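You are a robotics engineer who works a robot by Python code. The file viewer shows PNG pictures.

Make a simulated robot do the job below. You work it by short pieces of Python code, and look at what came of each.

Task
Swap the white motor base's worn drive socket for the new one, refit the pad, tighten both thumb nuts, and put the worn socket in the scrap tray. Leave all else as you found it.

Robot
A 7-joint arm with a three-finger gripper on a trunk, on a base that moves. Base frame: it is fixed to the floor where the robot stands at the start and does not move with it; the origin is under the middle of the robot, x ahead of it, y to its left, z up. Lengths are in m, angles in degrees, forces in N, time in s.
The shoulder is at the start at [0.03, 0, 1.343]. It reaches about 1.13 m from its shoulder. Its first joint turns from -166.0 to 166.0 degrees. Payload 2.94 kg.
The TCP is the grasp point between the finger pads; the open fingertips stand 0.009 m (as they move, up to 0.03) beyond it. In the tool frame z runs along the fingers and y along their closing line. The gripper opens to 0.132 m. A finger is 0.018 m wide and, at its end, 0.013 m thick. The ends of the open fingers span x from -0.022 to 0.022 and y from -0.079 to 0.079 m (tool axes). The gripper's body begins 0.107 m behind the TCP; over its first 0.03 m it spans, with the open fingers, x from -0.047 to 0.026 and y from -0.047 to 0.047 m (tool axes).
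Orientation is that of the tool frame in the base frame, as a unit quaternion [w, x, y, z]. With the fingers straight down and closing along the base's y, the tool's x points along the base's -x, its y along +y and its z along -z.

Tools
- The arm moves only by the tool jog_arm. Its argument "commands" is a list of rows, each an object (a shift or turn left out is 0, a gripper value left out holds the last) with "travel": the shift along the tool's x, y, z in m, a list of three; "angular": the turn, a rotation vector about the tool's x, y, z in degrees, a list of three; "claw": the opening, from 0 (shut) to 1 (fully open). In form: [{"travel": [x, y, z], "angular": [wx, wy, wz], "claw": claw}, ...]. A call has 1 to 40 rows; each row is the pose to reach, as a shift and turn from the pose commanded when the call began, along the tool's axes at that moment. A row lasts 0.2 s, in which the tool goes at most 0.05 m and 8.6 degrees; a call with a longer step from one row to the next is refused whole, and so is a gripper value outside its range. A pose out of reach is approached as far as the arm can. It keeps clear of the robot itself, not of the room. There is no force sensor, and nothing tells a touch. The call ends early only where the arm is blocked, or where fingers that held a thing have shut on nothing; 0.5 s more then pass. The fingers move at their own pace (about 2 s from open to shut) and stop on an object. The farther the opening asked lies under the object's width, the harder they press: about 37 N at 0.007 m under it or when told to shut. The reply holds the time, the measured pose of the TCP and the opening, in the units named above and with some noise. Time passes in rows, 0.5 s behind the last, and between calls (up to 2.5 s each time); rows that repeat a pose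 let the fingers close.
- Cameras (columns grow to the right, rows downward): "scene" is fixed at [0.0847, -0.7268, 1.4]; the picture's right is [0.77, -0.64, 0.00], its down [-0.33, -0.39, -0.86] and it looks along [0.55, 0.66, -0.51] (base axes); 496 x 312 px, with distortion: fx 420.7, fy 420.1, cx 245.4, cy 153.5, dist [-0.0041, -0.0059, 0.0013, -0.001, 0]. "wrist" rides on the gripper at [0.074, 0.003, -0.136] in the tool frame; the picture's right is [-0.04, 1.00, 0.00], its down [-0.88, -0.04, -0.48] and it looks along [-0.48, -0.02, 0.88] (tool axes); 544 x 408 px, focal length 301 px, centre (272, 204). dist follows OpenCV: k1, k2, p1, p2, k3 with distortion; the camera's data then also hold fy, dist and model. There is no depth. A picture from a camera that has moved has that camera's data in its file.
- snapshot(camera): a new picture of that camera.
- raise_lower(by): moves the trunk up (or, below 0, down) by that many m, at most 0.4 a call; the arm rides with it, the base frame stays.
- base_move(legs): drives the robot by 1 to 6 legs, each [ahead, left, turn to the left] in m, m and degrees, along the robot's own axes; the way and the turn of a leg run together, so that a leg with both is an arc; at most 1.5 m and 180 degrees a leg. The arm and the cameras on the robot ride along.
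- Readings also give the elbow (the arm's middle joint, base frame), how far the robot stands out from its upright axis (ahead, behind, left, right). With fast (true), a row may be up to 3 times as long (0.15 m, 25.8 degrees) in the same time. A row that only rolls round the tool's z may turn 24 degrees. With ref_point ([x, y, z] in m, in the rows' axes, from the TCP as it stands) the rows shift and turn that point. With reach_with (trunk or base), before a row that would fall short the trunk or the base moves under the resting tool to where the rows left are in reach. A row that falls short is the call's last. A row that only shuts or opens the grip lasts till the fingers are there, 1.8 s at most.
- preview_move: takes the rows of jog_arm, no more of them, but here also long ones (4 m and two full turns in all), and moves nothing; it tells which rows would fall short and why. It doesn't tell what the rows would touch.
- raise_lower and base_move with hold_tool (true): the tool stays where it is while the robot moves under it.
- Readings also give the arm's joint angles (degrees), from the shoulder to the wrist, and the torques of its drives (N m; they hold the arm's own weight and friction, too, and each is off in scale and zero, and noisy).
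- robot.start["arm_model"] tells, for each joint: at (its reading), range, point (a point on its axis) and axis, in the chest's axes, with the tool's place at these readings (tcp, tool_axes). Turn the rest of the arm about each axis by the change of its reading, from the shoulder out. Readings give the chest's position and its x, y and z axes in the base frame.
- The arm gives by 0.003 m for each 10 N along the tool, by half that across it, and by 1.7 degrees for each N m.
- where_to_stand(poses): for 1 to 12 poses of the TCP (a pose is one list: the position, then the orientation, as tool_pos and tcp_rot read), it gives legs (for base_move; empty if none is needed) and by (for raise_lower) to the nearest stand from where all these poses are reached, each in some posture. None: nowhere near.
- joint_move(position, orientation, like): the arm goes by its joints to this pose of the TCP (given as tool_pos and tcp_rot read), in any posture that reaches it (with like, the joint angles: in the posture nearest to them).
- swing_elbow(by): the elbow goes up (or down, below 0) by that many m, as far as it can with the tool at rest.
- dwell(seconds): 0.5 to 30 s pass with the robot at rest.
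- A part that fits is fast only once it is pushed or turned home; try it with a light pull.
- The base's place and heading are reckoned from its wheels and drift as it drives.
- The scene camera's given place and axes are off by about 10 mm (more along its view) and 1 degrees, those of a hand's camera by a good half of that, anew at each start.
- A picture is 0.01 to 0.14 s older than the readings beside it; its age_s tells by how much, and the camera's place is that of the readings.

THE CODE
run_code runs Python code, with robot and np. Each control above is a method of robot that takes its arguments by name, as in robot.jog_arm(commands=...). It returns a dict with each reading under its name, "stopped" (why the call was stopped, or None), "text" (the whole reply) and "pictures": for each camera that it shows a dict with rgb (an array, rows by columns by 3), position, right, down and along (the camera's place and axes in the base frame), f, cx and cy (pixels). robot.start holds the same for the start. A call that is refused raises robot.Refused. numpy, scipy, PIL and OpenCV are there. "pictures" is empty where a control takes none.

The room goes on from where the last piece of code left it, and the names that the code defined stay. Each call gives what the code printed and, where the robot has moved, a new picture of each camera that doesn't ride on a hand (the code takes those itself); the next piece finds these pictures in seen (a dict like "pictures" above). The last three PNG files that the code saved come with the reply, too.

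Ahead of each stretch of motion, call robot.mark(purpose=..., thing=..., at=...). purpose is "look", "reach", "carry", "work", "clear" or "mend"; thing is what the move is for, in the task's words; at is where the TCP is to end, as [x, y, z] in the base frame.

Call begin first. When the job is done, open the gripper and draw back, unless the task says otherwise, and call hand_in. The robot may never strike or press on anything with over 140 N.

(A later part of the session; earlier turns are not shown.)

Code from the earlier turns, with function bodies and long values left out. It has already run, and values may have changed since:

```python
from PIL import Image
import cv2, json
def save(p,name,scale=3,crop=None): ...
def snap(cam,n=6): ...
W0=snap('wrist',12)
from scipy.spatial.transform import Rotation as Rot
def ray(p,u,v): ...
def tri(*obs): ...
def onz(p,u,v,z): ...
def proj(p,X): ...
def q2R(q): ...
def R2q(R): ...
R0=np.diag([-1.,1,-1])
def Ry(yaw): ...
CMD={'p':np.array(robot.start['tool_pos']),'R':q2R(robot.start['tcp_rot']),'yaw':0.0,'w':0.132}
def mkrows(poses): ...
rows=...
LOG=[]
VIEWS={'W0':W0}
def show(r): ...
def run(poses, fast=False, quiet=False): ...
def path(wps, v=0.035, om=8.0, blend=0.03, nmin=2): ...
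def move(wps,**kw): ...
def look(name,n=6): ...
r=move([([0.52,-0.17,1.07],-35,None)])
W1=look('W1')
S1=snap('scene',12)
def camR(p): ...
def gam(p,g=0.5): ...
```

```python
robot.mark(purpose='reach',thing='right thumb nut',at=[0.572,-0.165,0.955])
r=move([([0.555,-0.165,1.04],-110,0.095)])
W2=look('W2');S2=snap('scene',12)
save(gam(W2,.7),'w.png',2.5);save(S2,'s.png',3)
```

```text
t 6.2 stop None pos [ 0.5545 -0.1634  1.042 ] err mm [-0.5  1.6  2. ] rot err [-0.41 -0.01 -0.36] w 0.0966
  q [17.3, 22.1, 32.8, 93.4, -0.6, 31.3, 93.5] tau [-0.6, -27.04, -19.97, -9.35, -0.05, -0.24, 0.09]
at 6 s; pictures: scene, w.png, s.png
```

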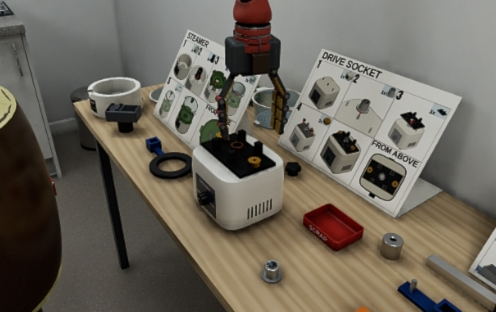

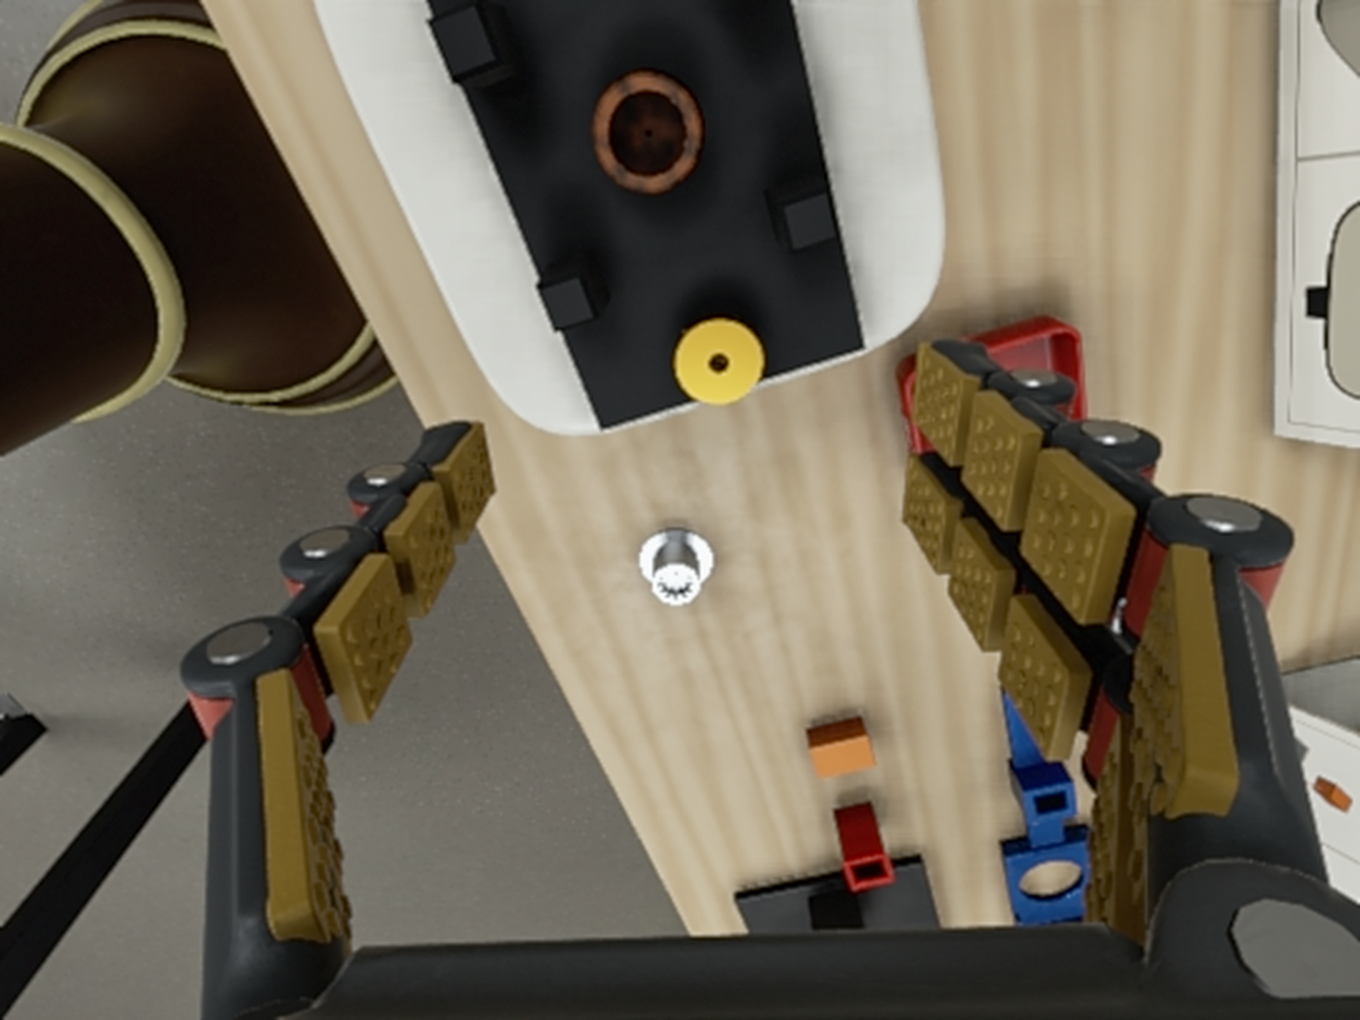

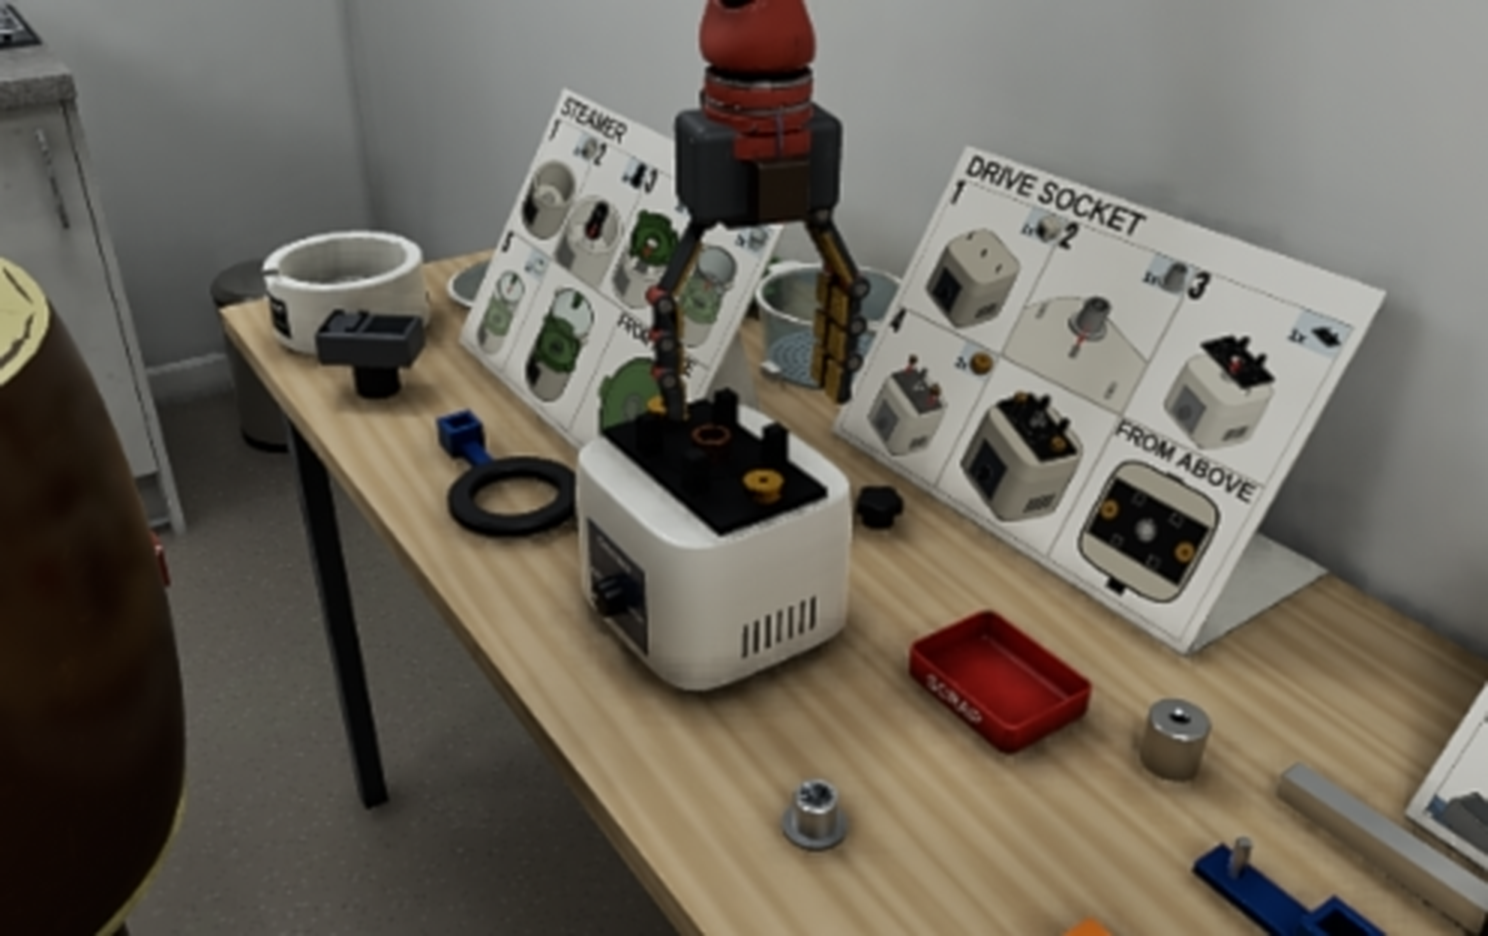

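```python
X,e=tri((W2,719/2.5,362/2.5),(W1,772/2.5,424/2.5));print('nutR',X,e)
print('sock',tri((W2,649/2.5,132/2.5),(W1,948/2.5,326/2.5)))
if X[2]<0.955:
    r=move([([0.571,-0.165,1.005],-182,0.046)])
    W3=look('W3');S3=snap('scene',12)
    save(gam(W3,.7),'w.png',2.5);save(gam(S3,.7),'s.png',7,(170,30,330,200))
for p in VIEWS.values():
    Rt=q2R(p['read']['tcp_rot']);t=np.array(p['read']['tool_pos'])
    print(Rt.T@(p['position']-t), Rot.from_matrix(Rt.T@camR(p)).as_rotvec(degrees=True),end=' | ')
    Rt=p['cmd']['R'];t=p['cmd']['p']
    print(Rt.T@(p['position']-t), Rot.from_matrix(Rt.T@camR(p)).as_rotvec(degrees=True))
```

```text
nutR [ 0.5663 -0.1658  0.9487] [0.003418377149305565, 0.003418377149305534]
sock (array([ 0.5723, -0.0974,  0.9497]), [0.0036883478649340274, 0.003688347864933956])
t 8.8 stop None pos [ 0.5699 -0.1647  1.0075] err mm [-1.1  0.3  2.5] rot err [ 0.11 -0.12 -0.06] w 0.0462
  q [17.1, 26.9, 33.7, 89.5, 0.4, 29.6, 164.7] tau [-0.11, -28.24, -20.0, -8.81, 0.0, -0.21, 0.08]
[ 0.0736  0.0018 -0.1354] [-21.7652 -22.916   90.3491] | [ 0.0736  0.0018 -0.1354] [-21.7652 -22.916   90.3491]
[ 0.0744  0.0025 -0.1373] [-21.9281 -22.7603  90.3635] | [ 0.074   0.0021 -0.1378] [-22.0966 -22.9917  90.3404]
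[ 0.0721  0.0046 -0.1388] [-21.872  -22.8525  90.338 ] | [ 0.0743  0.0037 -0.1403] [-22.2429 -23.1219  90.6768]
[ 0.0761  0.0041 -0.1358] [-21.8524 -22.9801  90.3765] | [ 0.0747  0.0042 -0.1384] [-21.6634 -22.9992  90.4229]
at 9 s; pictures: scene, w.png, s.png
```

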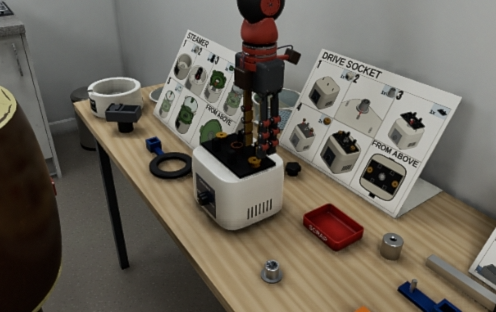

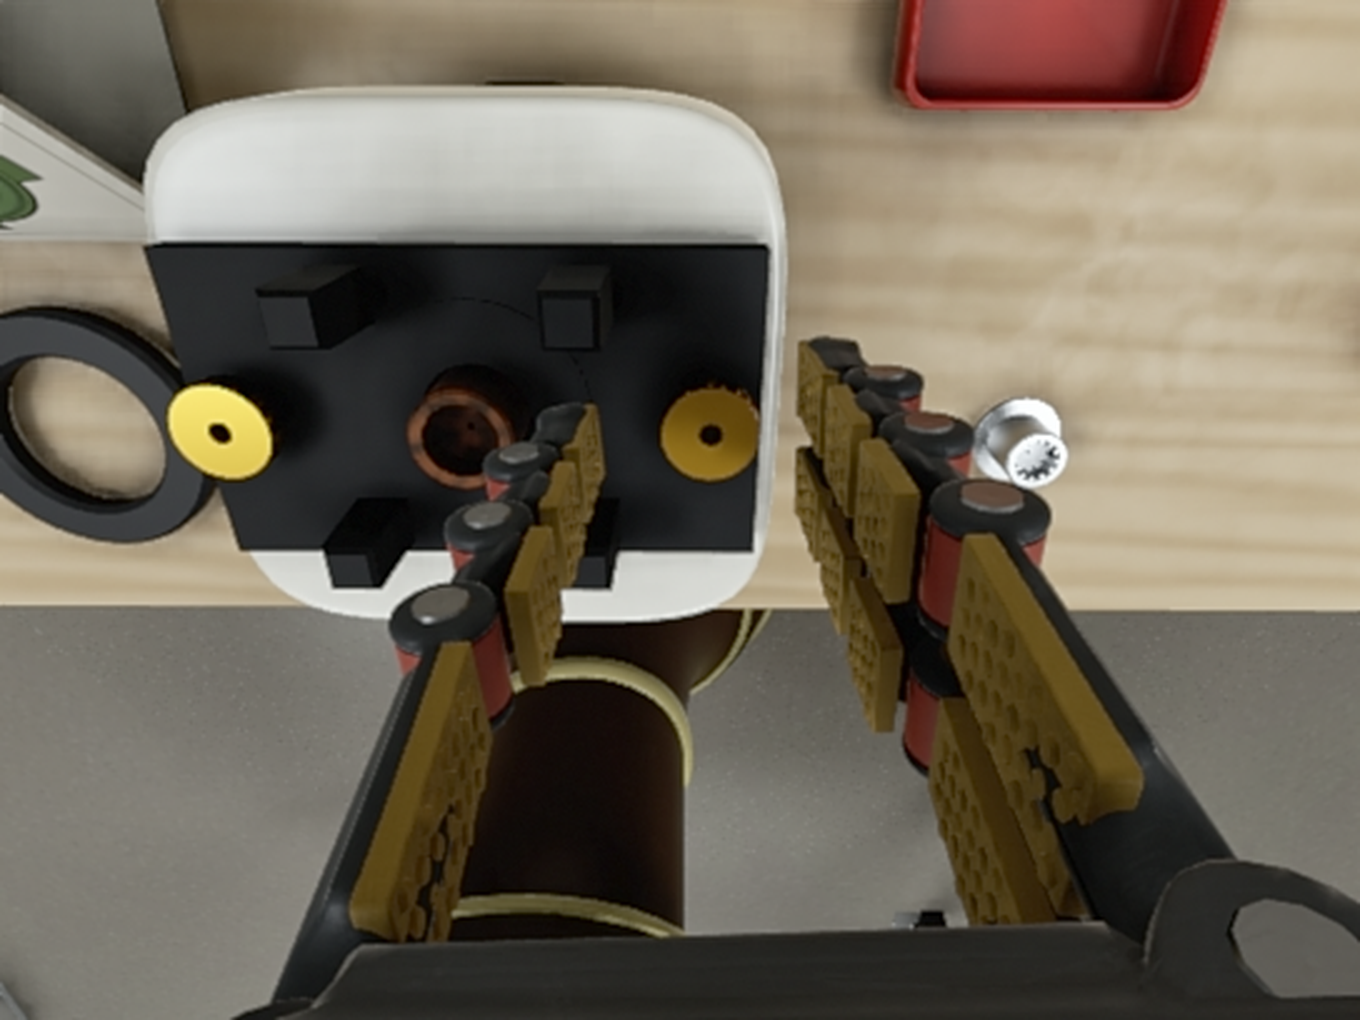

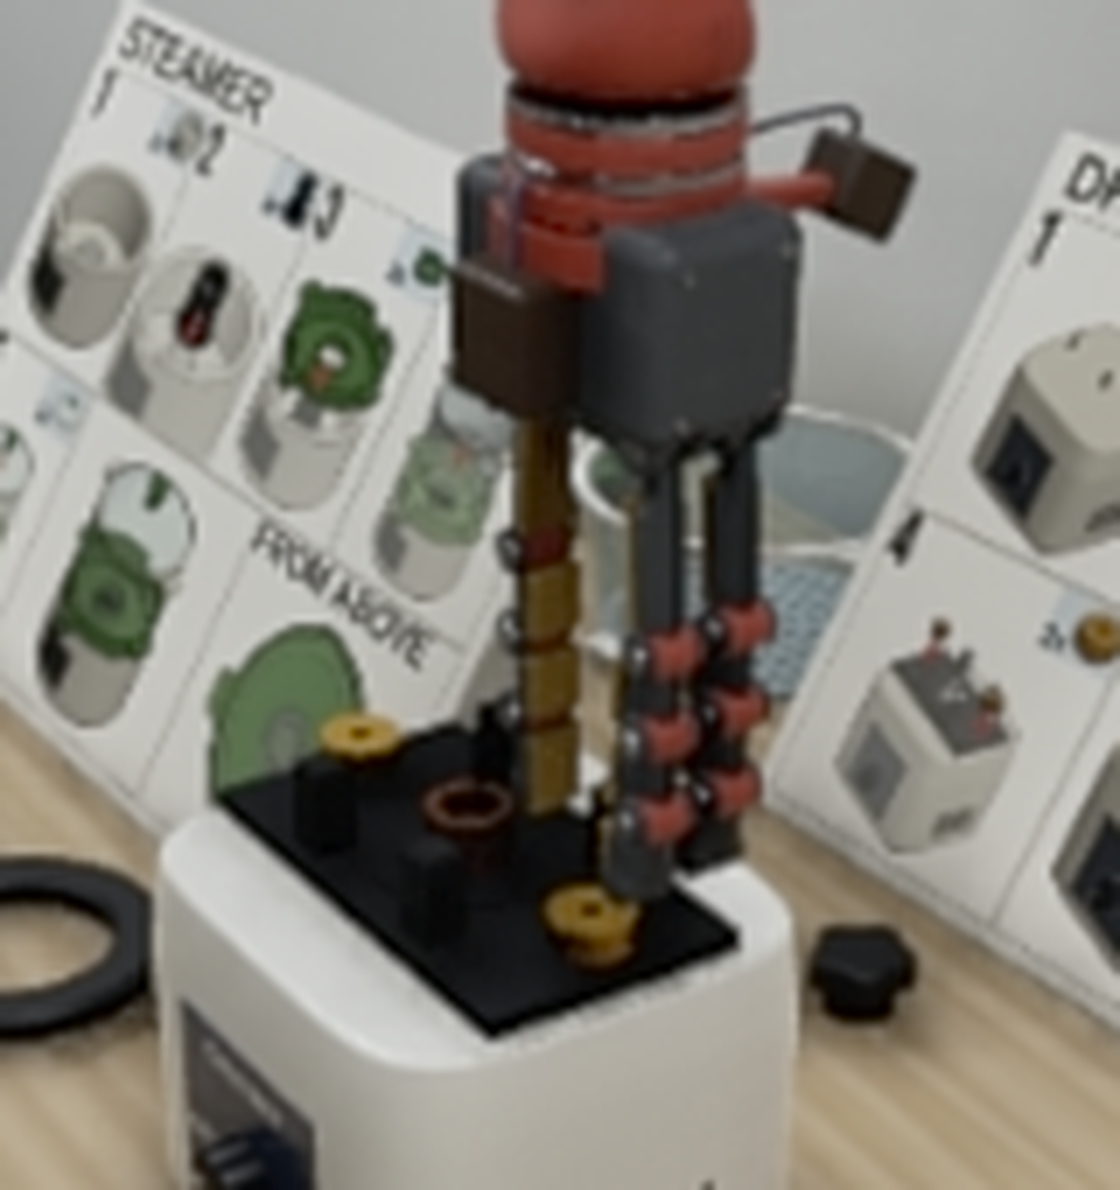

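```python
from scipy.ndimage import map_coordinates, gaussian_filter
from scipy.optimize import least_squares
from PIL import ImageDraw
VIEWS['S']=S1
def samp(img,u,v):
    return np.stack([map_coordinates(img[...,c],[np.asarray(v)-.5,np.asarray(u)-.5],order=3,mode='nearest') for c in range(img.shape[2])],-1)
def lum(p): 
    if 'Y' not in p: p['Y']=(np.asarray(p['rgb'],float)@np.array([.299,.587,.114]))[...,None]
    return p['Y']
def edge_along(p,P,N,rng=2.5,sign=0):
    # P,N: (n,2) points and unit normals; returns offsets and strength
    t=np.arange(-rng,rng+1e-6,0.1)
    U=P[:,0,None]+N[:,0,None]*t;V=P[:,1,None]+N[:,1,None]*t
    Y=samp(lum(p),U,V)[...,0];g=np.gradient(gaussian_filter(Y,(0,3)),0.1,axis=1)
    g=np.abs(g) if sign==0 else g*sign
    k=g.argmax(1);ok=(k>0)&(k<len(t)-1)
    return t[k],g[np.arange(len(k)),k]*ok
def ellipse(p,u,v,r,rng=3,sign=0,arc=(0,360)):
    a=np.radians(np.linspace(*arc,72,endpoint=False));N=np.c_[np.cos(a),np.sin(a)]
    P=np.array([u,v])+r*N
    o,s=edge_along(p,P,N,rng,sign);Q=(P+N*o[:,None])[s>0.25*np.median(s)]
    for it in range(3):
        (cu,cv_),(A,B),th=cv2.fitEllipse(Q.astype(np.float32))
        c,sn=np.cos(np.radians(th)),np.sin(np.radians(th));d=Q-[cu,cv_]
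        e=(np.hypot((d@[c,sn])/(A/2),(d@[-sn,c])/(B/2))-1)*(A+B)/4
        Q=Q[np.abs(e)<max(0.25,2*e.std())]
    return np.array([cu,cv_]),(round(A,2),round(B,2)),round(float(e.std()),2),len(Q)
def line(p,a,b,rng=2.5):
    a=np.array(a,float);b=np.array(b,float);d=(b-a)/np.linalg.norm(b-a);n=np.array([-d[1],d[0]])
    P=a+np.linspace(0,1,30)[:,None]*(b-a);N=np.tile(n,(30,1))
    o,s=edge_along(p,P,N,rng);Q=(P+N*o[:,None])[s>0.4*np.median(s)]
    vx,vy,x0,y0=cv2.fitLine(Q.astype(np.float32),cv2.DIST_HUBER,0.2,0.01,0.01).ravel()
    return np.cross([x0,y0,1],[x0+vx,y0+vy,1]).astype(float)
def corner(p,c,a,b,L=14,k=2.5):
    c=np.array(c)/k;ls=[]
    for e in (a,b):
        d=np.array(e)/k-c;n=np.linalg.norm(d);d/=n;ls.append(line(p,c+2*d,c+min(L,n-2)*d,2))
    x=np.cross(*ls);return x[:2]/x[2]
OBS={}
def add(n,v,uv): OBS.setdefault(n,{})[v]=np.array(uv,float)
for n,v,u,w_,r_ in [('nutR','W1',772,424,3.2),('nutR','W2',719,362,3.8),('nutR','W3',710,434,4.3),('nutL','W1',1140,210,3.8),('nutL','W3',220,432,4.3)]:
    e=ellipse(VIEWS[v],u/2.5,w_/2.5,r_,2,1);E=ellipse(VIEWS[v],u/2.5,w_/2.5,r_*4.6,5,-1);print(n,v,e,E);add(n,v,e[0])
for n,u,w_,r_ in [('nutR',254.5,160,5),('nutL',221.3,134.8,4)]:
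    e=ellipse(S1,u,w_,r_,2.8,-1);print(n,e);add(n,'S',e[0])
add('padFR','W1',corner(W1,(668,326),(1110,42),(792,517)));add('padBR','W1',corner(W1,(792,517),(668,326),(1197,299)));add('padBL','W1',corner(W1,(1197,299),(792,517),(1118,42)))
add('padFR','W2',corner(W2,(601,429),(560,330),(864,349)));add('padBR','W2',corner(W2,(864,349),(601,429),(790,0)))
add('padFR','W3',corner(W3,(753,551),(240,549),(769,247)));add('padFL','W3',corner(W3,(240,549),(753,551),(146,247)))
add('padBR','W0',corner(W0,(434.2,293.8),(455,294.3),(440,273),k=1))
for v,u,w_ in [('W0',851,486),('W1',425,384),('W2',676,584),('W3',1037,460)]: add('new',v,(u/2.5,w_/2.5))
add('new','S',(272.1,264.9))
add('cyl','W0',(282,299.2));add('cyl','W1',(224.2,296.8));add('cyl','S',(393.2,239.3))
add('sock','W1',(379.2,130.4));add('sock','W2',(259.6,52.8));add('sock','W3',(184.8,175.6));add('sock','S',(237.2,144.8))
add('cardN1','W0',(327.2,352.2));add('cardN1','W1',(318.2,330));add('cardN1','S',(394.9,184.1))
add('cardN2','W0',(360.8,352.2));add('cardN2','W1',(357,312.4));add('cardN2','S',(369.6,169.8))
add('card','W0',(307.5,319.7));add('card','W1',(286.5,302));add('card','W2',(510,174));add('card','S',(395.5,217.8))
def montage(items,name,hw=12,k=10,cols=6,g=0.7):
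    n=len(items);rows=(n+cols-1)//cols;S=2*hw*k
    M=Image.new('RGB',(cols*S,rows*S));D=ImageDraw.Draw(M)
    for i,(lab,p,uv) in enumerate(items):
        t=(np.arange(S)+.5)/k-hw;U,V=np.meshgrid(uv[0]+t,uv[1]+t)
        im=255*(np.clip(samp(np.asarray(p['rgb'],float),U,V),0,255)/255)**g
        x,y=(i%cols)*S,(i//cols)*S;M.paste(Image.fromarray(im.astype(np.uint8)),(x,y))
        D.line([x+S/2-6,y+S/2,x+S/2+6,y+S/2],fill='cyan');D.line([x+S/2,y+S/2-6,x+S/2,y+S/2+6],fill='cyan');D.text((x+3,y+3),lab,fill='magenta')
    M.save(name)
montage([(n+' '+v,VIEWS[v],uv) for n,o in OBS.items() for v,uv in o.items()],'m.png',cols=7)
```

```text
nutR W1 (array([308.5537, 169.7639]), (6.31, 6.9), 0.07, 72) (array([307.2346, 170.2484]), (27.29, 34.39), 0.51, 55)
nutR W2 (array([287.569, 145.308]), (7.64, 8.1), 0.1, 72) (array([287.6223, 144.8432]), (33.5, 35.13), 0.13, 68)
nutR W3 (array([284.4139, 174.1192]), (8.61, 9.45), 0.1, 72) (array([284.7607, 173.5371]), (36.49, 40.46), 0.34, 55)
nutL W1 (array([455.9513,  84.4616]), (6.94, 9.28), 0.08, 72) (array([456.004 ,  84.0824]), (30.48, 40.51), 0.13, 62)
nutL W3 (array([ 88.054 , 173.3672]), (7.31, 10.12), 0.11, 69) (array([ 87.9511, 172.7825]), (32.97, 44.47), 0.11, 69)
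nutR (array([254.5175, 160.1517]), (6.8, 13.11), 0.12, 64)
nutL (array([221.5826, 134.7341]), (5.37, 11.62), 0.14, 54)
at 9 s; pictures: m.png
```

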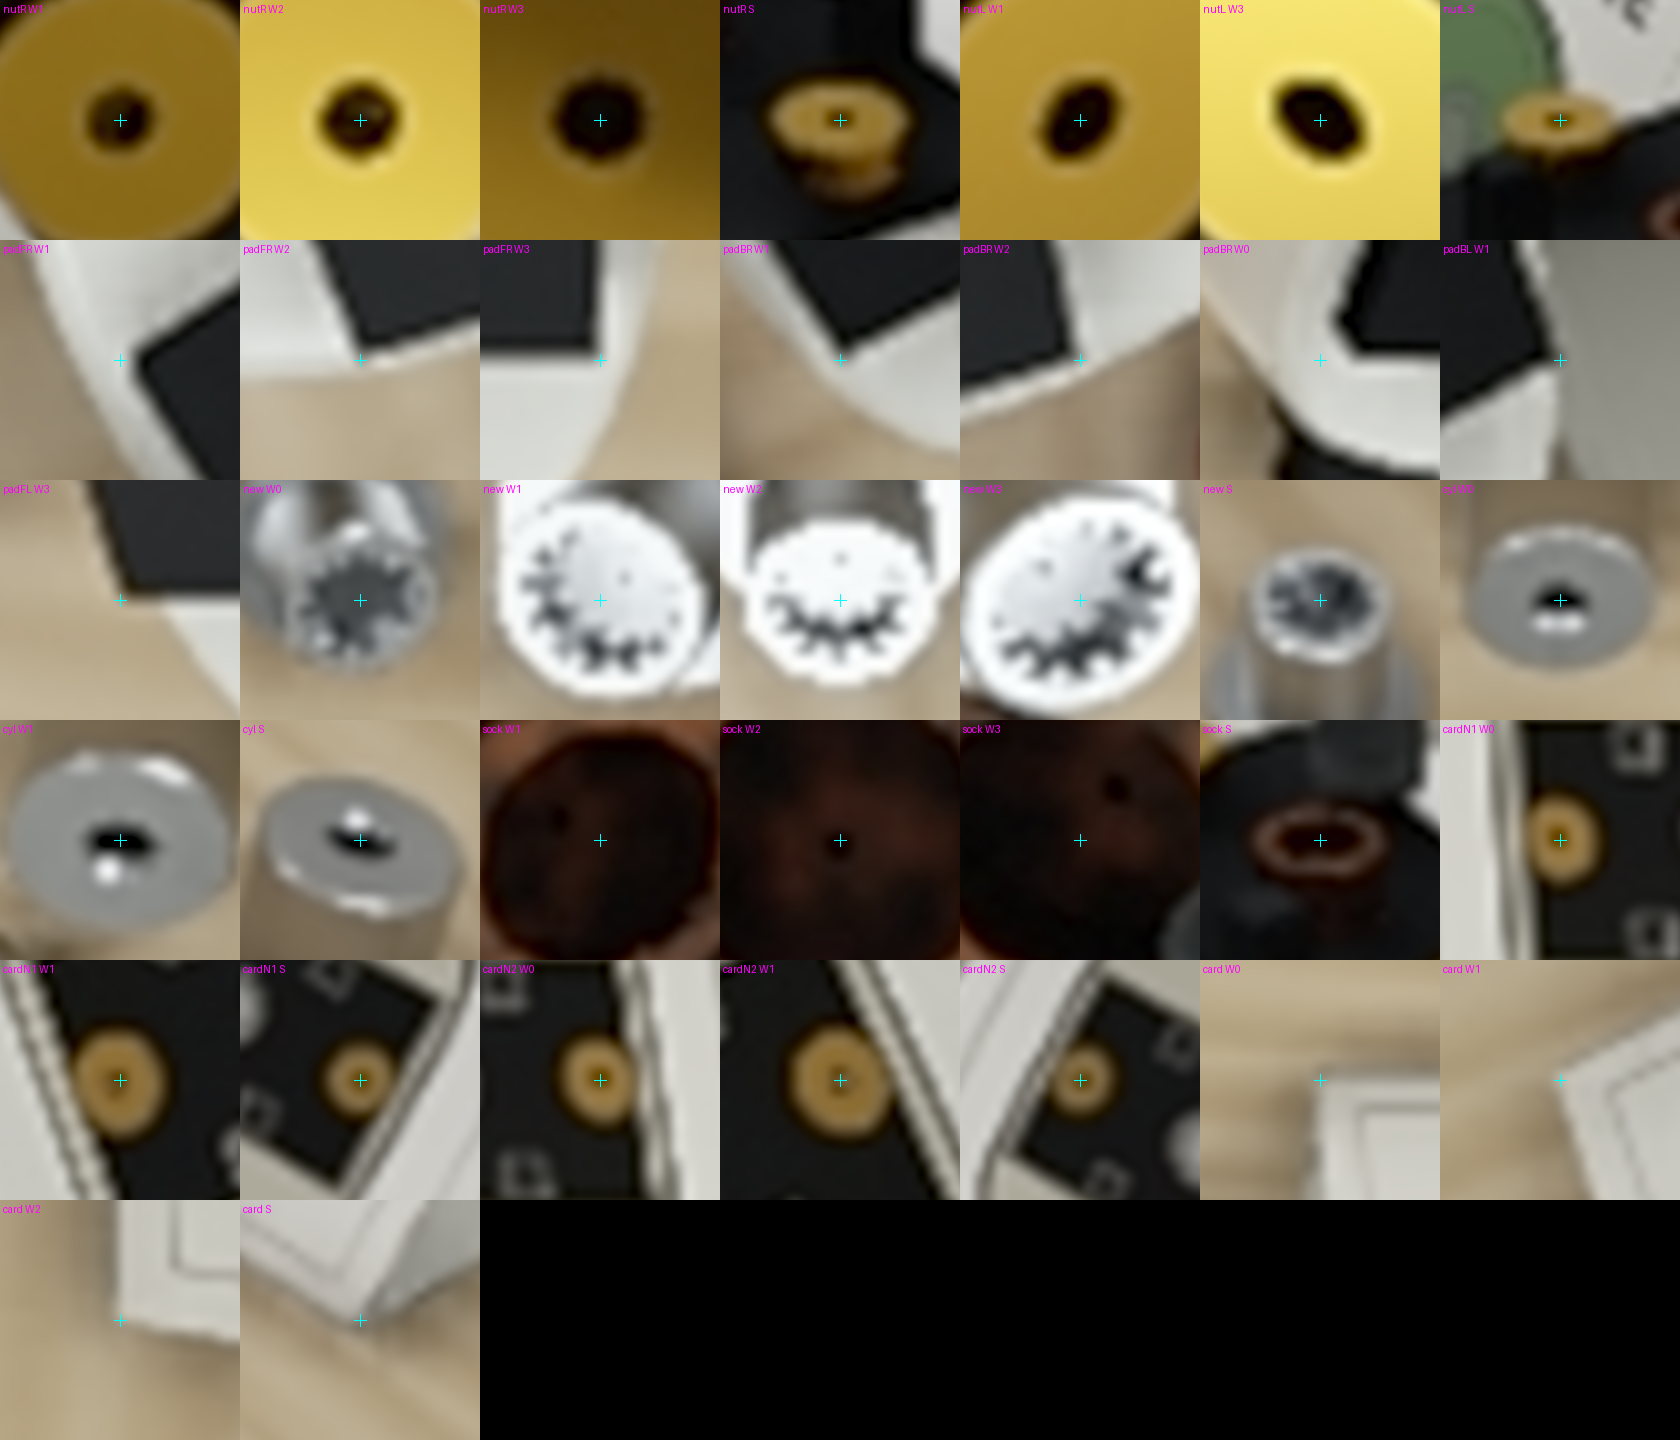

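```python
add('dot','W1',(375.2,128.4));add('dot','W2',(259.5,53.4));add('dot','W3',(188.5,170.5))
add('ndot','W1',(172.5,151.4));add('ndot','W2',(270.4,229.5));add('ndot','W3',(411.2,180.7))
OBS['padBR']['W0']+=[3.3,-0.3];OBS['padFR']['W1']+=[1.6,0.6]
for v in('W2',): OBS['padFR'][v]+=[0,-.3];OBS['padBR'][v]+=[-.3,-.3]
OBS['padFR']['W3']+=[-.2,-.3];OBS['padBR']['W1']+=[.3,-.3]
def corr(p,c,dv=None):
    q=dict(p);R=camR(p);U,_,Vt=np.linalg.svd(R);R=U@Vt
    pos=np.array(p['position'])+R@c[:3];R=R@Rot.from_rotvec(c[3:6]).as_matrix()
    if dv is not None:
        dR=Rot.from_rotvec(dv[3:]).as_matrix();t=p['cmd']['p'];pos=t+dR@(pos-t)+dv[:3];R=dR@R
    q['position']=pos;q['right'],q['down'],q['along']=R.T
    if len(c)>6: q['f']=p['f']*(1+c[6]); q['fy']=p.get('fy',p['f'])*(1+c[6])
    return q
def BA(sp=0.0003,sr=0.03,sf=0.003,verbose=True):
    names=[n for n,o in OBS.items() if len(o)>1];wv=sorted({v for n in names for v in OBS[n] if v[0]=='W'})
    X0=np.array([tri(*[(VIEWS[v],*uv) for v,uv in OBS[n].items()])[0] for n in names])
    def un(x): return x[:7],x[7:14],x[14:14+6*len(wv)].reshape(-1,6),x[14+6*len(wv):].reshape(-1,3)
    def cams(x):
        cw,cs,dv,X=un(x);C={v:corr(VIEWS[v],cw,dv[i]) for i,v in enumerate(wv)};C['S']=corr(VIEWS['S'],cs);return C
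    def f(x):
        cw,cs,dv,X=un(x);C=cams(x)
        r=[(proj(C[v],X[i])-uv)/0.25 for i,n in enumerate(names) for v,uv in OBS[n].items()]
        r+=[cw/np.r_[[.006]*3,[np.radians(.6)]*3,sf],cs/np.r_[.01,.01,.02,[np.radians(1)]*3,sf],(dv/np.r_[[sp]*3,[np.radians(sr)]*3]).ravel()]
        return np.concatenate(r)
    s=least_squares(f,np.r_[np.zeros(14+6*len(wv)),X0.ravel()],x_scale=1e-3,loss='soft_l1',f_scale=2)
    cw,cs,dv,X=un(s.x);sd=un(np.sqrt(np.diag(np.linalg.inv(s.jac.T@s.jac))));C=cams(s.x)
    print('cost',s.cost,'cw',cw[:3]*1000,np.degrees(cw[3:6]),cw[6],'sd',sd[0][:3]*1000,'\ncs',cs[:3]*1000,np.degrees(cs[3:6]),cs[6])
    if verbose:
        print(np.c_[dv[:,:3]*1000,np.degrees(dv[:,3:])].round(2))
        for i,n in enumerate(names): print(n,X[i],(sd[3][i]*1000).round(1),{v:(proj(C[v],X[i])-uv).round(1).tolist() for v,uv in OBS[n].items()})
    return cw,cs,dict(zip(names,X)),C
CW,CS,PT,CAM=BA(0.0001,0.01)
_=BA(0.001,0.12)
save(gam(W3,.7),'a.png',9,(200,125,360,245))
```

```text
cost 42.81517210598477 cw [-3.8717  4.3297 -0.4905] [ 0.1261 -0.3266  0.7598] -0.002498564271424305 sd [0.317  2.6888 4.845 ] 
cs [-11.5053  -4.8107 -21.1078] [ 0.2547  0.1974 -0.7531] -0.0011421086142884853
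[[-0.01  0.    0.02 -0.   -0.    0.  ]
 [ 0.01 -0.25  0.   -0.    0.   -0.  ]
 [ 0.22  0.61 -0.09  0.01 -0.    0.  ]
 [-0.21 -0.04  0.06 -0.    0.   -0.  ]]
nutR [ 0.5626 -0.1684  0.9556] [0.2 0.2 5.6] {'W1': [-0.0, -0.1], 'W2': [0.2, -0.3], 'W3': [0.2, 0.2], 'S': [0.1, -0.1]}
nutL [ 0.5757 -0.0347  0.9556] [0.3 0.6 5.6] {'W1': [0.1, 0.0], 'W3': [0.1, -0.0], 'S': [-0.2, -0.1]}
padFR [ 0.5149 -0.1786  0.9407] [0.3 0.2 5.6] {'W1': [-0.6, 0.3], 'W2': [-0.0, -0.4], 'W3': [-0.2, 0.1]}
padBR [ 0.6071 -0.1875  0.9413] [0.3 0.3 5.7] {'W1': [-0.1, 0.2], 'W2': [0.0, -0.1], 'W0': [0.2, -0.2]}
new [ 0.4811 -0.3199  0.8249] [0.4 0.3 5.7] {'W0': [-0.2, -0.4], 'W1': [0.2, 0.3], 'W2': [0.1, -0.4], 'W3': [0.1, 0.4], 'S': [0.0, -0.1]}
cyl [ 0.7108 -0.4307  0.8375] [0.6 0.7 5.7] {'W0': [-0.0, 0.0], 'W1': [0.0, 0.0], 'S': [-0.1, 0.0]}
sock [ 0.5693 -0.1012  0.959 ] [0.2 0.3 5.6] {'W1': [-0.1, 0.5], 'W2': [-0.2, 0.0], 'W3': [-0.2, -0.0], 'S': [-0.1, 0.4]}
cardN1 [ 0.8507 -0.3374  0.8622] [0.9 0.8 5.8] {'W0': [0.1, 0.2], 'W1': [-0.1, -0.2], 'S': [0.2, -0.1]}
cardN2 [ 0.8548 -0.2635  0.8624] [1.  0.7 5.8] {'W0': [0.1, 0.2], 'W1': [-0.1, -0.2], 'S': [0.1, 0.0]}
card [ 0.8144 -0.3751  0.8045] [0.6 0.8 5.8] {'W0': [-0.1, 0.5], 'W1': [-0.3, -0.1], 'W2': [-0.0, -0.2], 'S': [-0.1, 0.0]}
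dot [ 0.5691 -0.1017  0.9499] [0.2 0.3 5.6] {'W1': [-0.0, -0.1], 'W2': [0.3, -0.2], 'W3': [0.2, 0.2]}
ndot [ 0.4812 -0.3199  0.8146] [0.5 0.7 5.8] {'W1': [-0.1, 0.0], 'W2': [0.1, -0.3], 'W3': [0.1, 0.1]}
cost 14.32034460068839 cw [-4.3934  3.5323  3.2346] [ 0.159  -0.167   0.5075] -0.0006430723972688318 sd [0.9717 2.8833 5.0058] 
cs [ -6.1733  -2.1324 -15.278 ] [ 0.3003 -0.1471 -0.7905] -0.0005099829459970254
[[ 0.24 -0.05  0.42  0.   -0.1   0.04]
 [-0.02 -0.4  -0.13  0.02  0.07 -0.03]
 [ 0.25  0.72 -0.63  0.05 -0.01  0.01]
 [-0.42 -0.26  0.28 -0.04  0.02 -0.04]]
nutR [ 0.5622 -0.1685  0.9538] [0.7 0.7 5.9] {'W1': [0.1, -0.3], 'W2': [0.1, -0.1], 'W3': [0.3, 0.0], 'S': [0.0, -0.2]}
nutL [ 0.5746 -0.0363  0.9539] [1.2 1.4 5.9] {'W1': [0.1, -0.0], 'W3': [0.1, -0.0], 'S': [-0.0, -0.1]}
padFR [ 0.5152 -0.1788  0.9392] [0.7 0.7 5.9] {'W1': [-0.3, 0.3], 'W2': [-0.1, -0.1], 'W3': [-0.2, -0.0]}
padBR [ 0.6064 -0.1872  0.9393] [0.8 0.8 5.9] {'W1': [-0.0, -0.1], 'W2': [0.0, 0.0], 'W0': [-0.0, 0.0]}
new [ 0.482  -0.3193  0.8233] [0.8 0.8 6. ] {'W0': [-0.1, -0.1], 'W1': [0.1, 0.1], 'W2': [-0.1, -0.1], 'W3': [0.0, 0.1], 'S': [0.0, -0.0]}
cyl [ 0.7107 -0.4283  0.8355] [1.6 1.5 6.2] {'W0': [0.0, -0.1], 'W1': [0.0, 0.1], 'S': [-0.0, 0.0]}
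sock [ 0.5686 -0.102   0.9572] [0.9 1.  5.9] {'W1': [-0.0, 0.3], 'W2': [-0.3, 0.2], 'W3': [-0.3, -0.1], 'S': [-0.1, 0.4]}
cardN1 [ 0.8488 -0.3349  0.8604] [2.3 1.7 6.3] {'W0': [0.1, -0.1], 'W1': [-0.0, -0.0], 'S': [0.1, -0.1]}
cardN2 [ 0.8522 -0.2615  0.8609] [2.3 1.6 6.3] {'W0': [0.1, -0.0], 'W1': [-0.0, -0.0], 'S': [0.1, -0.0]}
card [ 0.8131 -0.3723  0.8027] [2.  1.6 6.4] {'W0': [-0.1, 0.3], 'W1': [-0.2, -0.1], 'W2': [0.0, -0.1], 'S': [-0.1, 0.1]}
dot [ 0.5684 -0.1025  0.9483] [0.9 1.  5.9] {'W1': [0.1, -0.2], 'W2': [0.3, -0.0], 'W3': [0.1, 0.2]}
ndot [ 0.4823 -0.3188  0.814 ] [0.9 1.  6.2] {'W1': [0.0, -0.0], 'W2': [-0.0, 0.1], 'W3': [-0.0, -0.1]}
at 9 s; pictures: a.png
```

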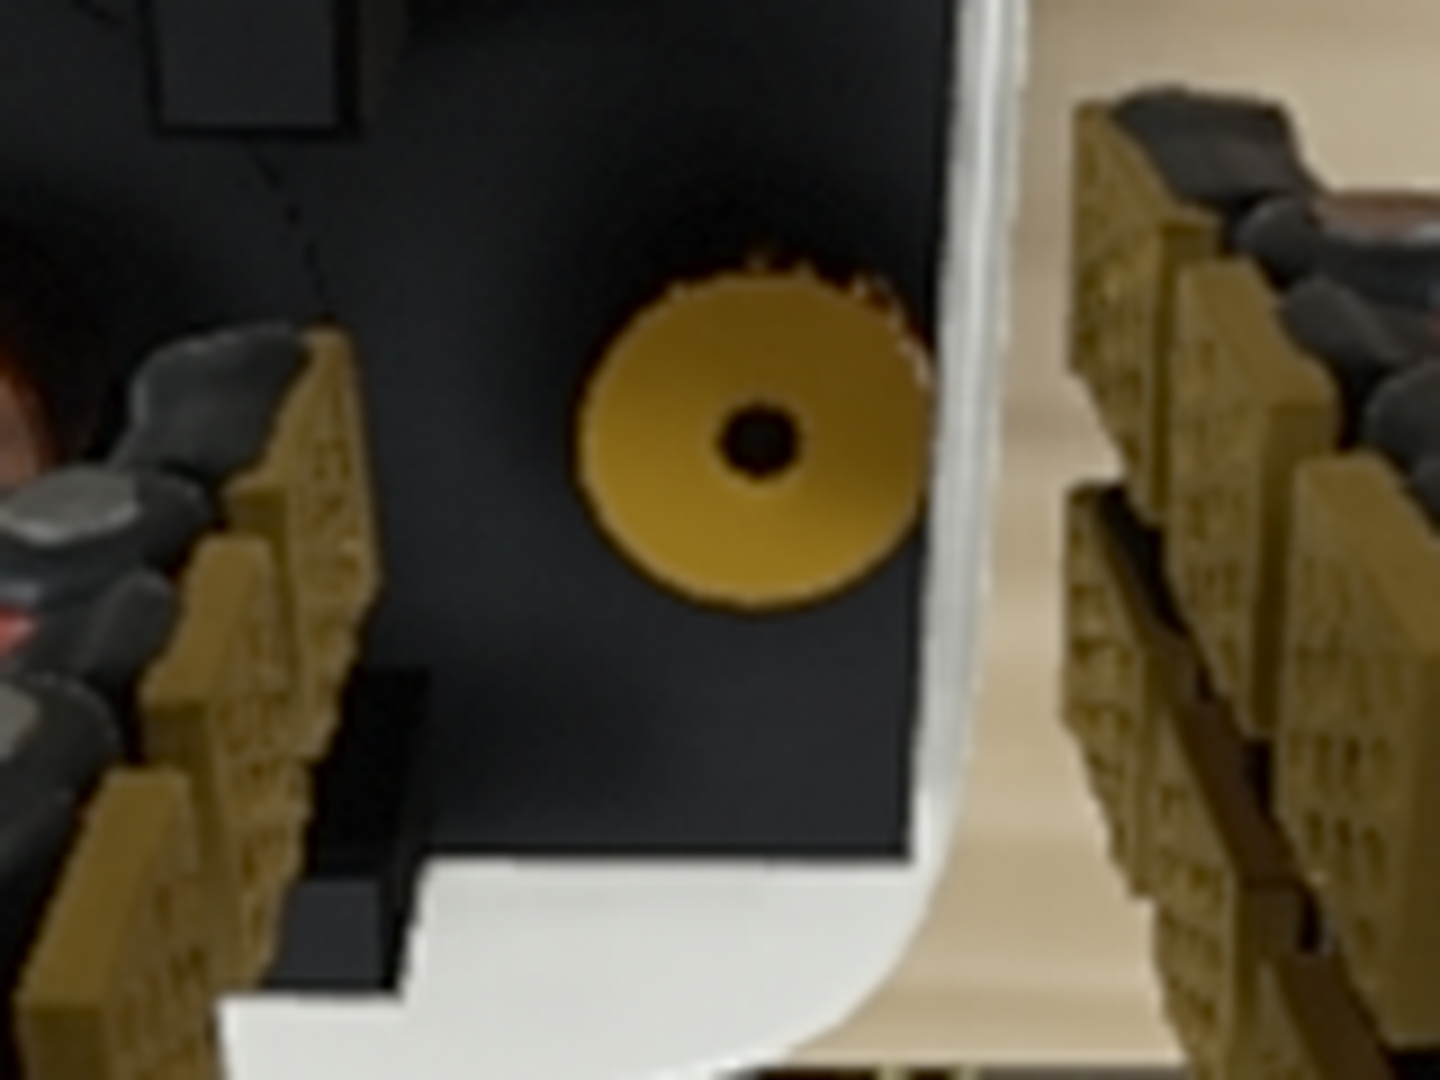

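```python
TC_t=np.array([0.074,0.003,-0.1362]);TC_R=Rot.from_rotvec([-21.854,-22.877,90.357],degrees=True).as_matrix()
def toolcam(cw): return corr({'position':TC_t,'right':TC_R[:,0],'down':TC_R[:,1],'along':TC_R[:,2],'f':W0['f'],'cx':272.,'cy':204.},cw)
def ony(p,u,v,y):
    o,d=ray(p,u,v);return o+d*(y-o[1])/d[1]
save(gam(W1,.7),'a.png',12,(110,170,170,240));save(gam(W0,.7),'b.png',10,(390,135,460,250))
FT={'W3':(0.0462,[(238.7,161.9),(242.4,190.0),(319.4,136.7),(318.7,166.1),(318.7,179.5),(318,205)]),
    'W0':(0.132,[(153.2,180.8),(160.6,208.8),(412,144),(406.7,176.5),(404.5,191),(399.5,219)])}
for cw in (CW,_[0]):
    T=toolcam(cw);print('cam',T['position'])
    for v,(w_,uv) in FT.items():
        print(v,np.array([ony(T,*q,(-1 if i<2 else 1)*w_/2) for i,q in enumerate(uv)])[:,[0,2]].T*1000)
```

```text
cam [ 0.0706 -0.001  -0.1387]
W3 [[ 12.5063  -6.0397  22.5047   4.5733  -3.6687 -21.7973]
 [ 21.8585  23.811   28.3135  29.0217  28.0286  29.0795]]
W0 [[ 11.2266  -5.373   22.408    4.9792  -3.3289 -21.0782]
 [  3.9523   3.8778   6.7187   6.5396   6.2623   6.6025]]
cam [ 0.0695 -0.0016 -0.135 ]
W3 [[ 11.8565  -6.8562  21.0146   3.1364  -5.0369 -22.9119]
 [ 24.2626  26.9443  34.0597  34.156   32.8759  33.3121]]
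W0 [[  9.9828  -6.6705  21.4699   4.052   -4.2345 -21.9022]
 [  7.4544   7.5916  11.2033  10.8511  10.4911  10.6574]]
at 9 s; pictures: a.png, b.png
```

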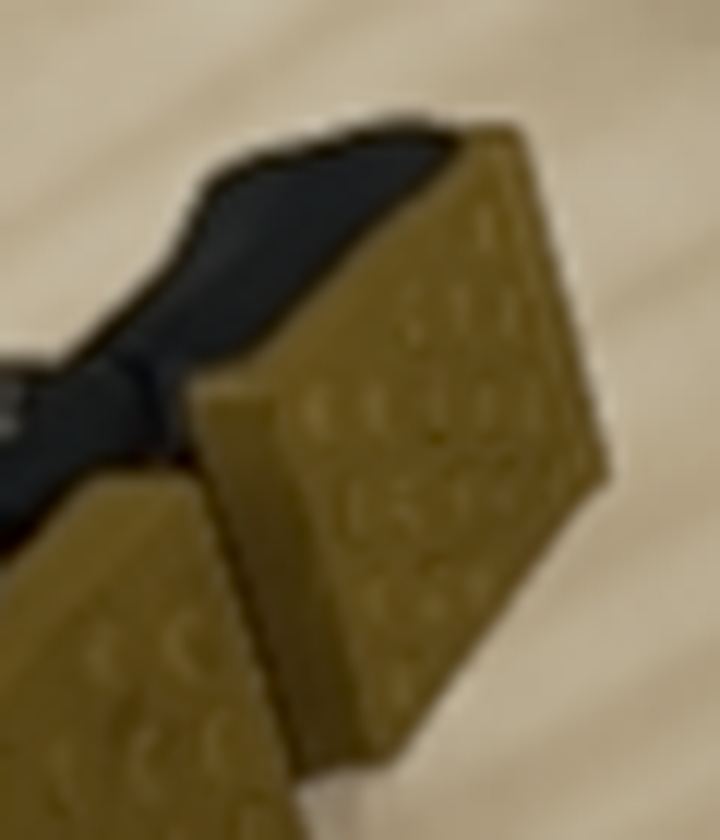

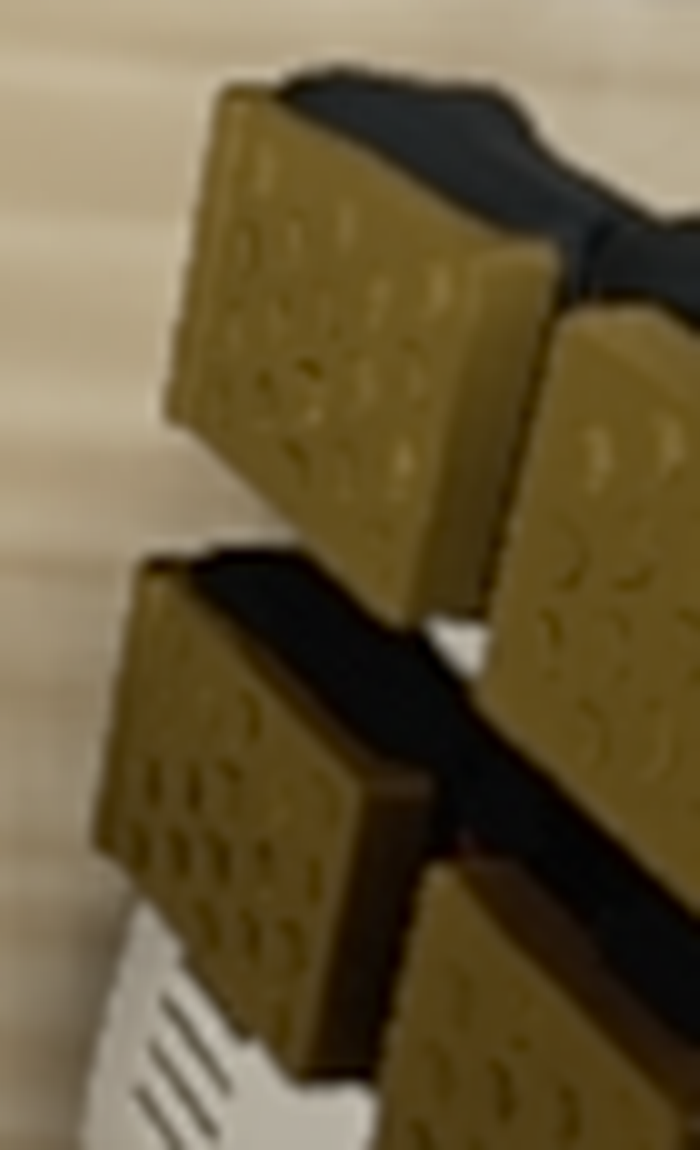

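```python
FT['W0']=(0.132,[(153.4,180.6),(160.8,209.8),(412,143.7),(406.5,176.8),(403.8,191),(399.2,219.8)])
FX=np.array([.009,-.009,.022,.004,-.004,-.022]);FS=np.array([-1,-1,1,1,1,1])
def BA(sp=0.0005,sr=0.06,sf=0.001,verbose=True):
    names=[n for n,o in OBS.items() if len(o)>1];wv=sorted({v for n in names for v in OBS[n] if v[0]=='W'})
    X0=np.array([tri(*[(VIEWS[v],*uv) for v,uv in OBS[n].items()])[0] for n in names]);k=16
    def un(x): return x[:7],x[7:14],x[k:k+6*len(wv)].reshape(-1,6),x[k+6*len(wv):].reshape(-1,3)
    def cams(x):
        cw,cs,dv,X=un(x);C={v:corr(VIEWS[v],cw,dv[i]) for i,v in enumerate(wv)};C['S']=corr(VIEWS['S'],cs);return C
    def fing(x):
        T=toolcam(x[:7])
        return [(proj(T,np.c_[FX,FS*(FT[v][0]/2+x[15]),np.full(6,z)])-FT[v][1]).ravel() for v,z in (('W0',0.009),('W3',0.029+x[14]))]
    def f(x):
        cw,cs,dv,X=un(x);C=cams(x)
        r=[(proj(C[v],X[i])-uv)/0.25 for i,n in enumerate(names) for v,uv in OBS[n].items()]
        r+=[cw/np.r_[[.006]*3,[np.radians(.6)]*3,sf],cs/np.r_[.01,.01,.02,[np.radians(1)]*3,sf],(dv/np.r_[[sp]*3,[np.radians(sr)]*3]).ravel()]
        r+=[a/0.7 for a in fing(x)]+[x[14:16]/[0.002,0.0003]]
        return np.concatenate(r)
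    s=least_squares(f,np.r_[np.zeros(k+6*len(wv)),X0.ravel()],x_scale=1e-3,loss='soft_l1',f_scale=2)
    cw,cs,dv,X=un(s.x);sd=un(np.sqrt(np.diag(np.linalg.inv(s.jac.T@s.jac))));C=cams(s.x)
    print('cost',s.cost,'cw',cw[:3]*1000,np.degrees(cw[3:6]),cw[6],'sd',sd[0][:3]*1000,'\ncs',cs[:3]*1000,np.degrees(cs[3:6]),cs[6],'fing',s.x[14:16]*1000)
    if verbose:
        print(np.round(fing(s.x),1));print(wv);print(np.c_[dv[:,:3]*1000,np.degrees(dv[:,3:])].round(2))
        for i,n in enumerate(names): print(n,X[i],(sd[3][i]*1000).round(1),{v:(proj(C[v],X[i])-uv).round(1).tolist() for v,uv in OBS[n].items()})
    return cw,cs,dict(zip(names,X)),C
CW,CS,PT,CAM=BA()
def toolpose(p):
    R=camR(p)@TC_R.T;U,_,Vt=np.linalg.svd(R);R=U@Vt
    return np.array(p['position'])-R@TC_t,R
for v in('W0','W1','W2','W3'):
    p=VIEWS[v];t,R=toolpose(p);print(v,(t-p['cmd']['p'])*1000,Rot.from_matrix(R@p['cmd']['R'].T).as_rotvec(degrees=True).round(2),(t-p['read']['tool_pos'])*1000)
C=CAM;zn=PT['nutR'][2]
print('nut dia',np.linalg.norm(onz(C['W2'],287.62-17.56,144.84,zn)-onz(C['W2'],287.62+17.56,144.84,zn)),'hole',np.linalg.norm(onz(C['W2'],287.62-4.05,144.84,zn)-onz(C['W2'],287.62+4.05,144.84,zn)))
save(gam(W2,.45),'a.png',6,(160,0,380,190));save(gam(W3,.45),'b.png',5.5,(50,80,320,250));save(gam(S2,.5),'c.png',25,(235,140,280,182))
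```

```text
cost 22.541117248113373 cw [-3.643   4.0201  2.3511] [ 0.1416 -0.2097  0.5556] -0.00017506409344771815 sd [0.2716 0.3131 0.6089] 
cs [ -6.9019  -3.6391 -15.6721] [ 0.267  -0.0771 -0.7574] -7.124171722073898e-05 fing [1.0793 0.1718]
[[ 0.4 -0.   0.7  0.6  0.3 -0.3  0.   0.2  0.4 -0.2  0.  -0.3]
 [ 0.2  0.5 -0.4  0.2 -0.1 -0.5 -0.   0.3 -0.3 -0.6 -0.2  0.3]]
['W0', 'W1', 'W2', 'W3']
[[ 0.29 -0.09  0.37 -0.   -0.09  0.  ]
 [-0.2  -0.91 -0.2   0.    0.05 -0.03]
 [-0.01  0.85 -0.52  0.05 -0.02  0.01]
 [-0.05  0.11  0.31 -0.03  0.02 -0.02]]
nutR [ 0.5625 -0.1687  0.9549] [0.3 0.4 0.8] {'W1': [0.1, -0.3], 'W2': [0.1, -0.1], 'W3': [0.2, 0.0], 'S': [0.0, -0.2]}
nutL [ 0.5749 -0.0366  0.9551] [0.5 0.6 0.8] {'W1': [0.1, -0.0], 'W3': [0.1, -0.0], 'S': [-0.0, -0.1]}
padFR [ 0.5154 -0.179   0.9403] [0.4 0.4 0.9] {'W1': [-0.4, 0.3], 'W2': [-0.1, -0.2], 'W3': [-0.2, 0.0]}
padBR [ 0.6067 -0.1874  0.9404] [0.4 0.4 1. ] {'W1': [-0.0, -0.0], 'W2': [0.0, -0.0], 'W0': [-0.0, 0.0]}
new [ 0.4822 -0.3193  0.8246] [0.5 0.5 1.1] {'W0': [-0.1, -0.0], 'W1': [0.1, 0.0], 'W2': [-0.1, -0.1], 'W3': [0.1, 0.1], 'S': [0.0, -0.1]}
cyl [ 0.7106 -0.4285  0.8367] [0.9 0.9 1.5] {'W0': [0.0, -0.0], 'W1': [0.0, 0.1], 'S': [-0.0, 0.0]}
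sock [ 0.5689 -0.1023  0.9583] [0.4 0.5 0.8] {'W1': [-0.0, 0.3], 'W2': [-0.3, 0.2], 'W3': [-0.3, -0.2], 'S': [-0.1, 0.4]}
cardN1 [ 0.8487 -0.3353  0.8615] [1.3 0.9 1.6] {'W0': [0.1, -0.0], 'W1': [-0.0, -0.1], 'S': [0.1, -0.1]}
cardN2 [ 0.8522 -0.262   0.862 ] [1.4 0.8 1.6] {'W0': [0.1, 0.0], 'W1': [-0.0, -0.0], 'S': [0.1, -0.0]}
card [ 0.813  -0.3728  0.8039] [1.  0.9 1.7] {'W0': [-0.1, 0.3], 'W1': [-0.2, -0.2], 'W2': [0.1, -0.1], 'S': [-0.1, 0.1]}
dot [ 0.5687 -0.1028  0.9494] [0.4 0.5 0.8] {'W1': [0.1, -0.2], 'W2': [0.3, -0.0], 'W3': [0.1, 0.1]}
ndot [ 0.4826 -0.3187  0.8154] [0.6 0.7 1.7] {'W1': [0.1, -0.0], 'W2': [-0.0, 0.0], 'W3': [0.0, -0.0]}
W0 [ 0.3495 -1.4281 -0.7914] [-0.08  0.03 -0.01] [ 0.3495 -1.4281 -0.7914]
W1 [ 0.0487 -0.9581  1.8917] [-0.07 -0.23  0.  ] [-0.4513  0.1419  1.0917]
W2 [ 0.4363 -0.7363  4.588 ] [-0.42 -0.03 -0.34] [ 0.9363 -2.3363  2.588 ]
W3 [ 0.796  -0.6722  2.1443] [ 0.17 -0.06 -0.11] [ 1.896  -0.9722 -0.3557]
nut dia 0.027019106912672335 hole 0.00623162741109524
at 9 s; pictures: a.png, b.png, c.png
```

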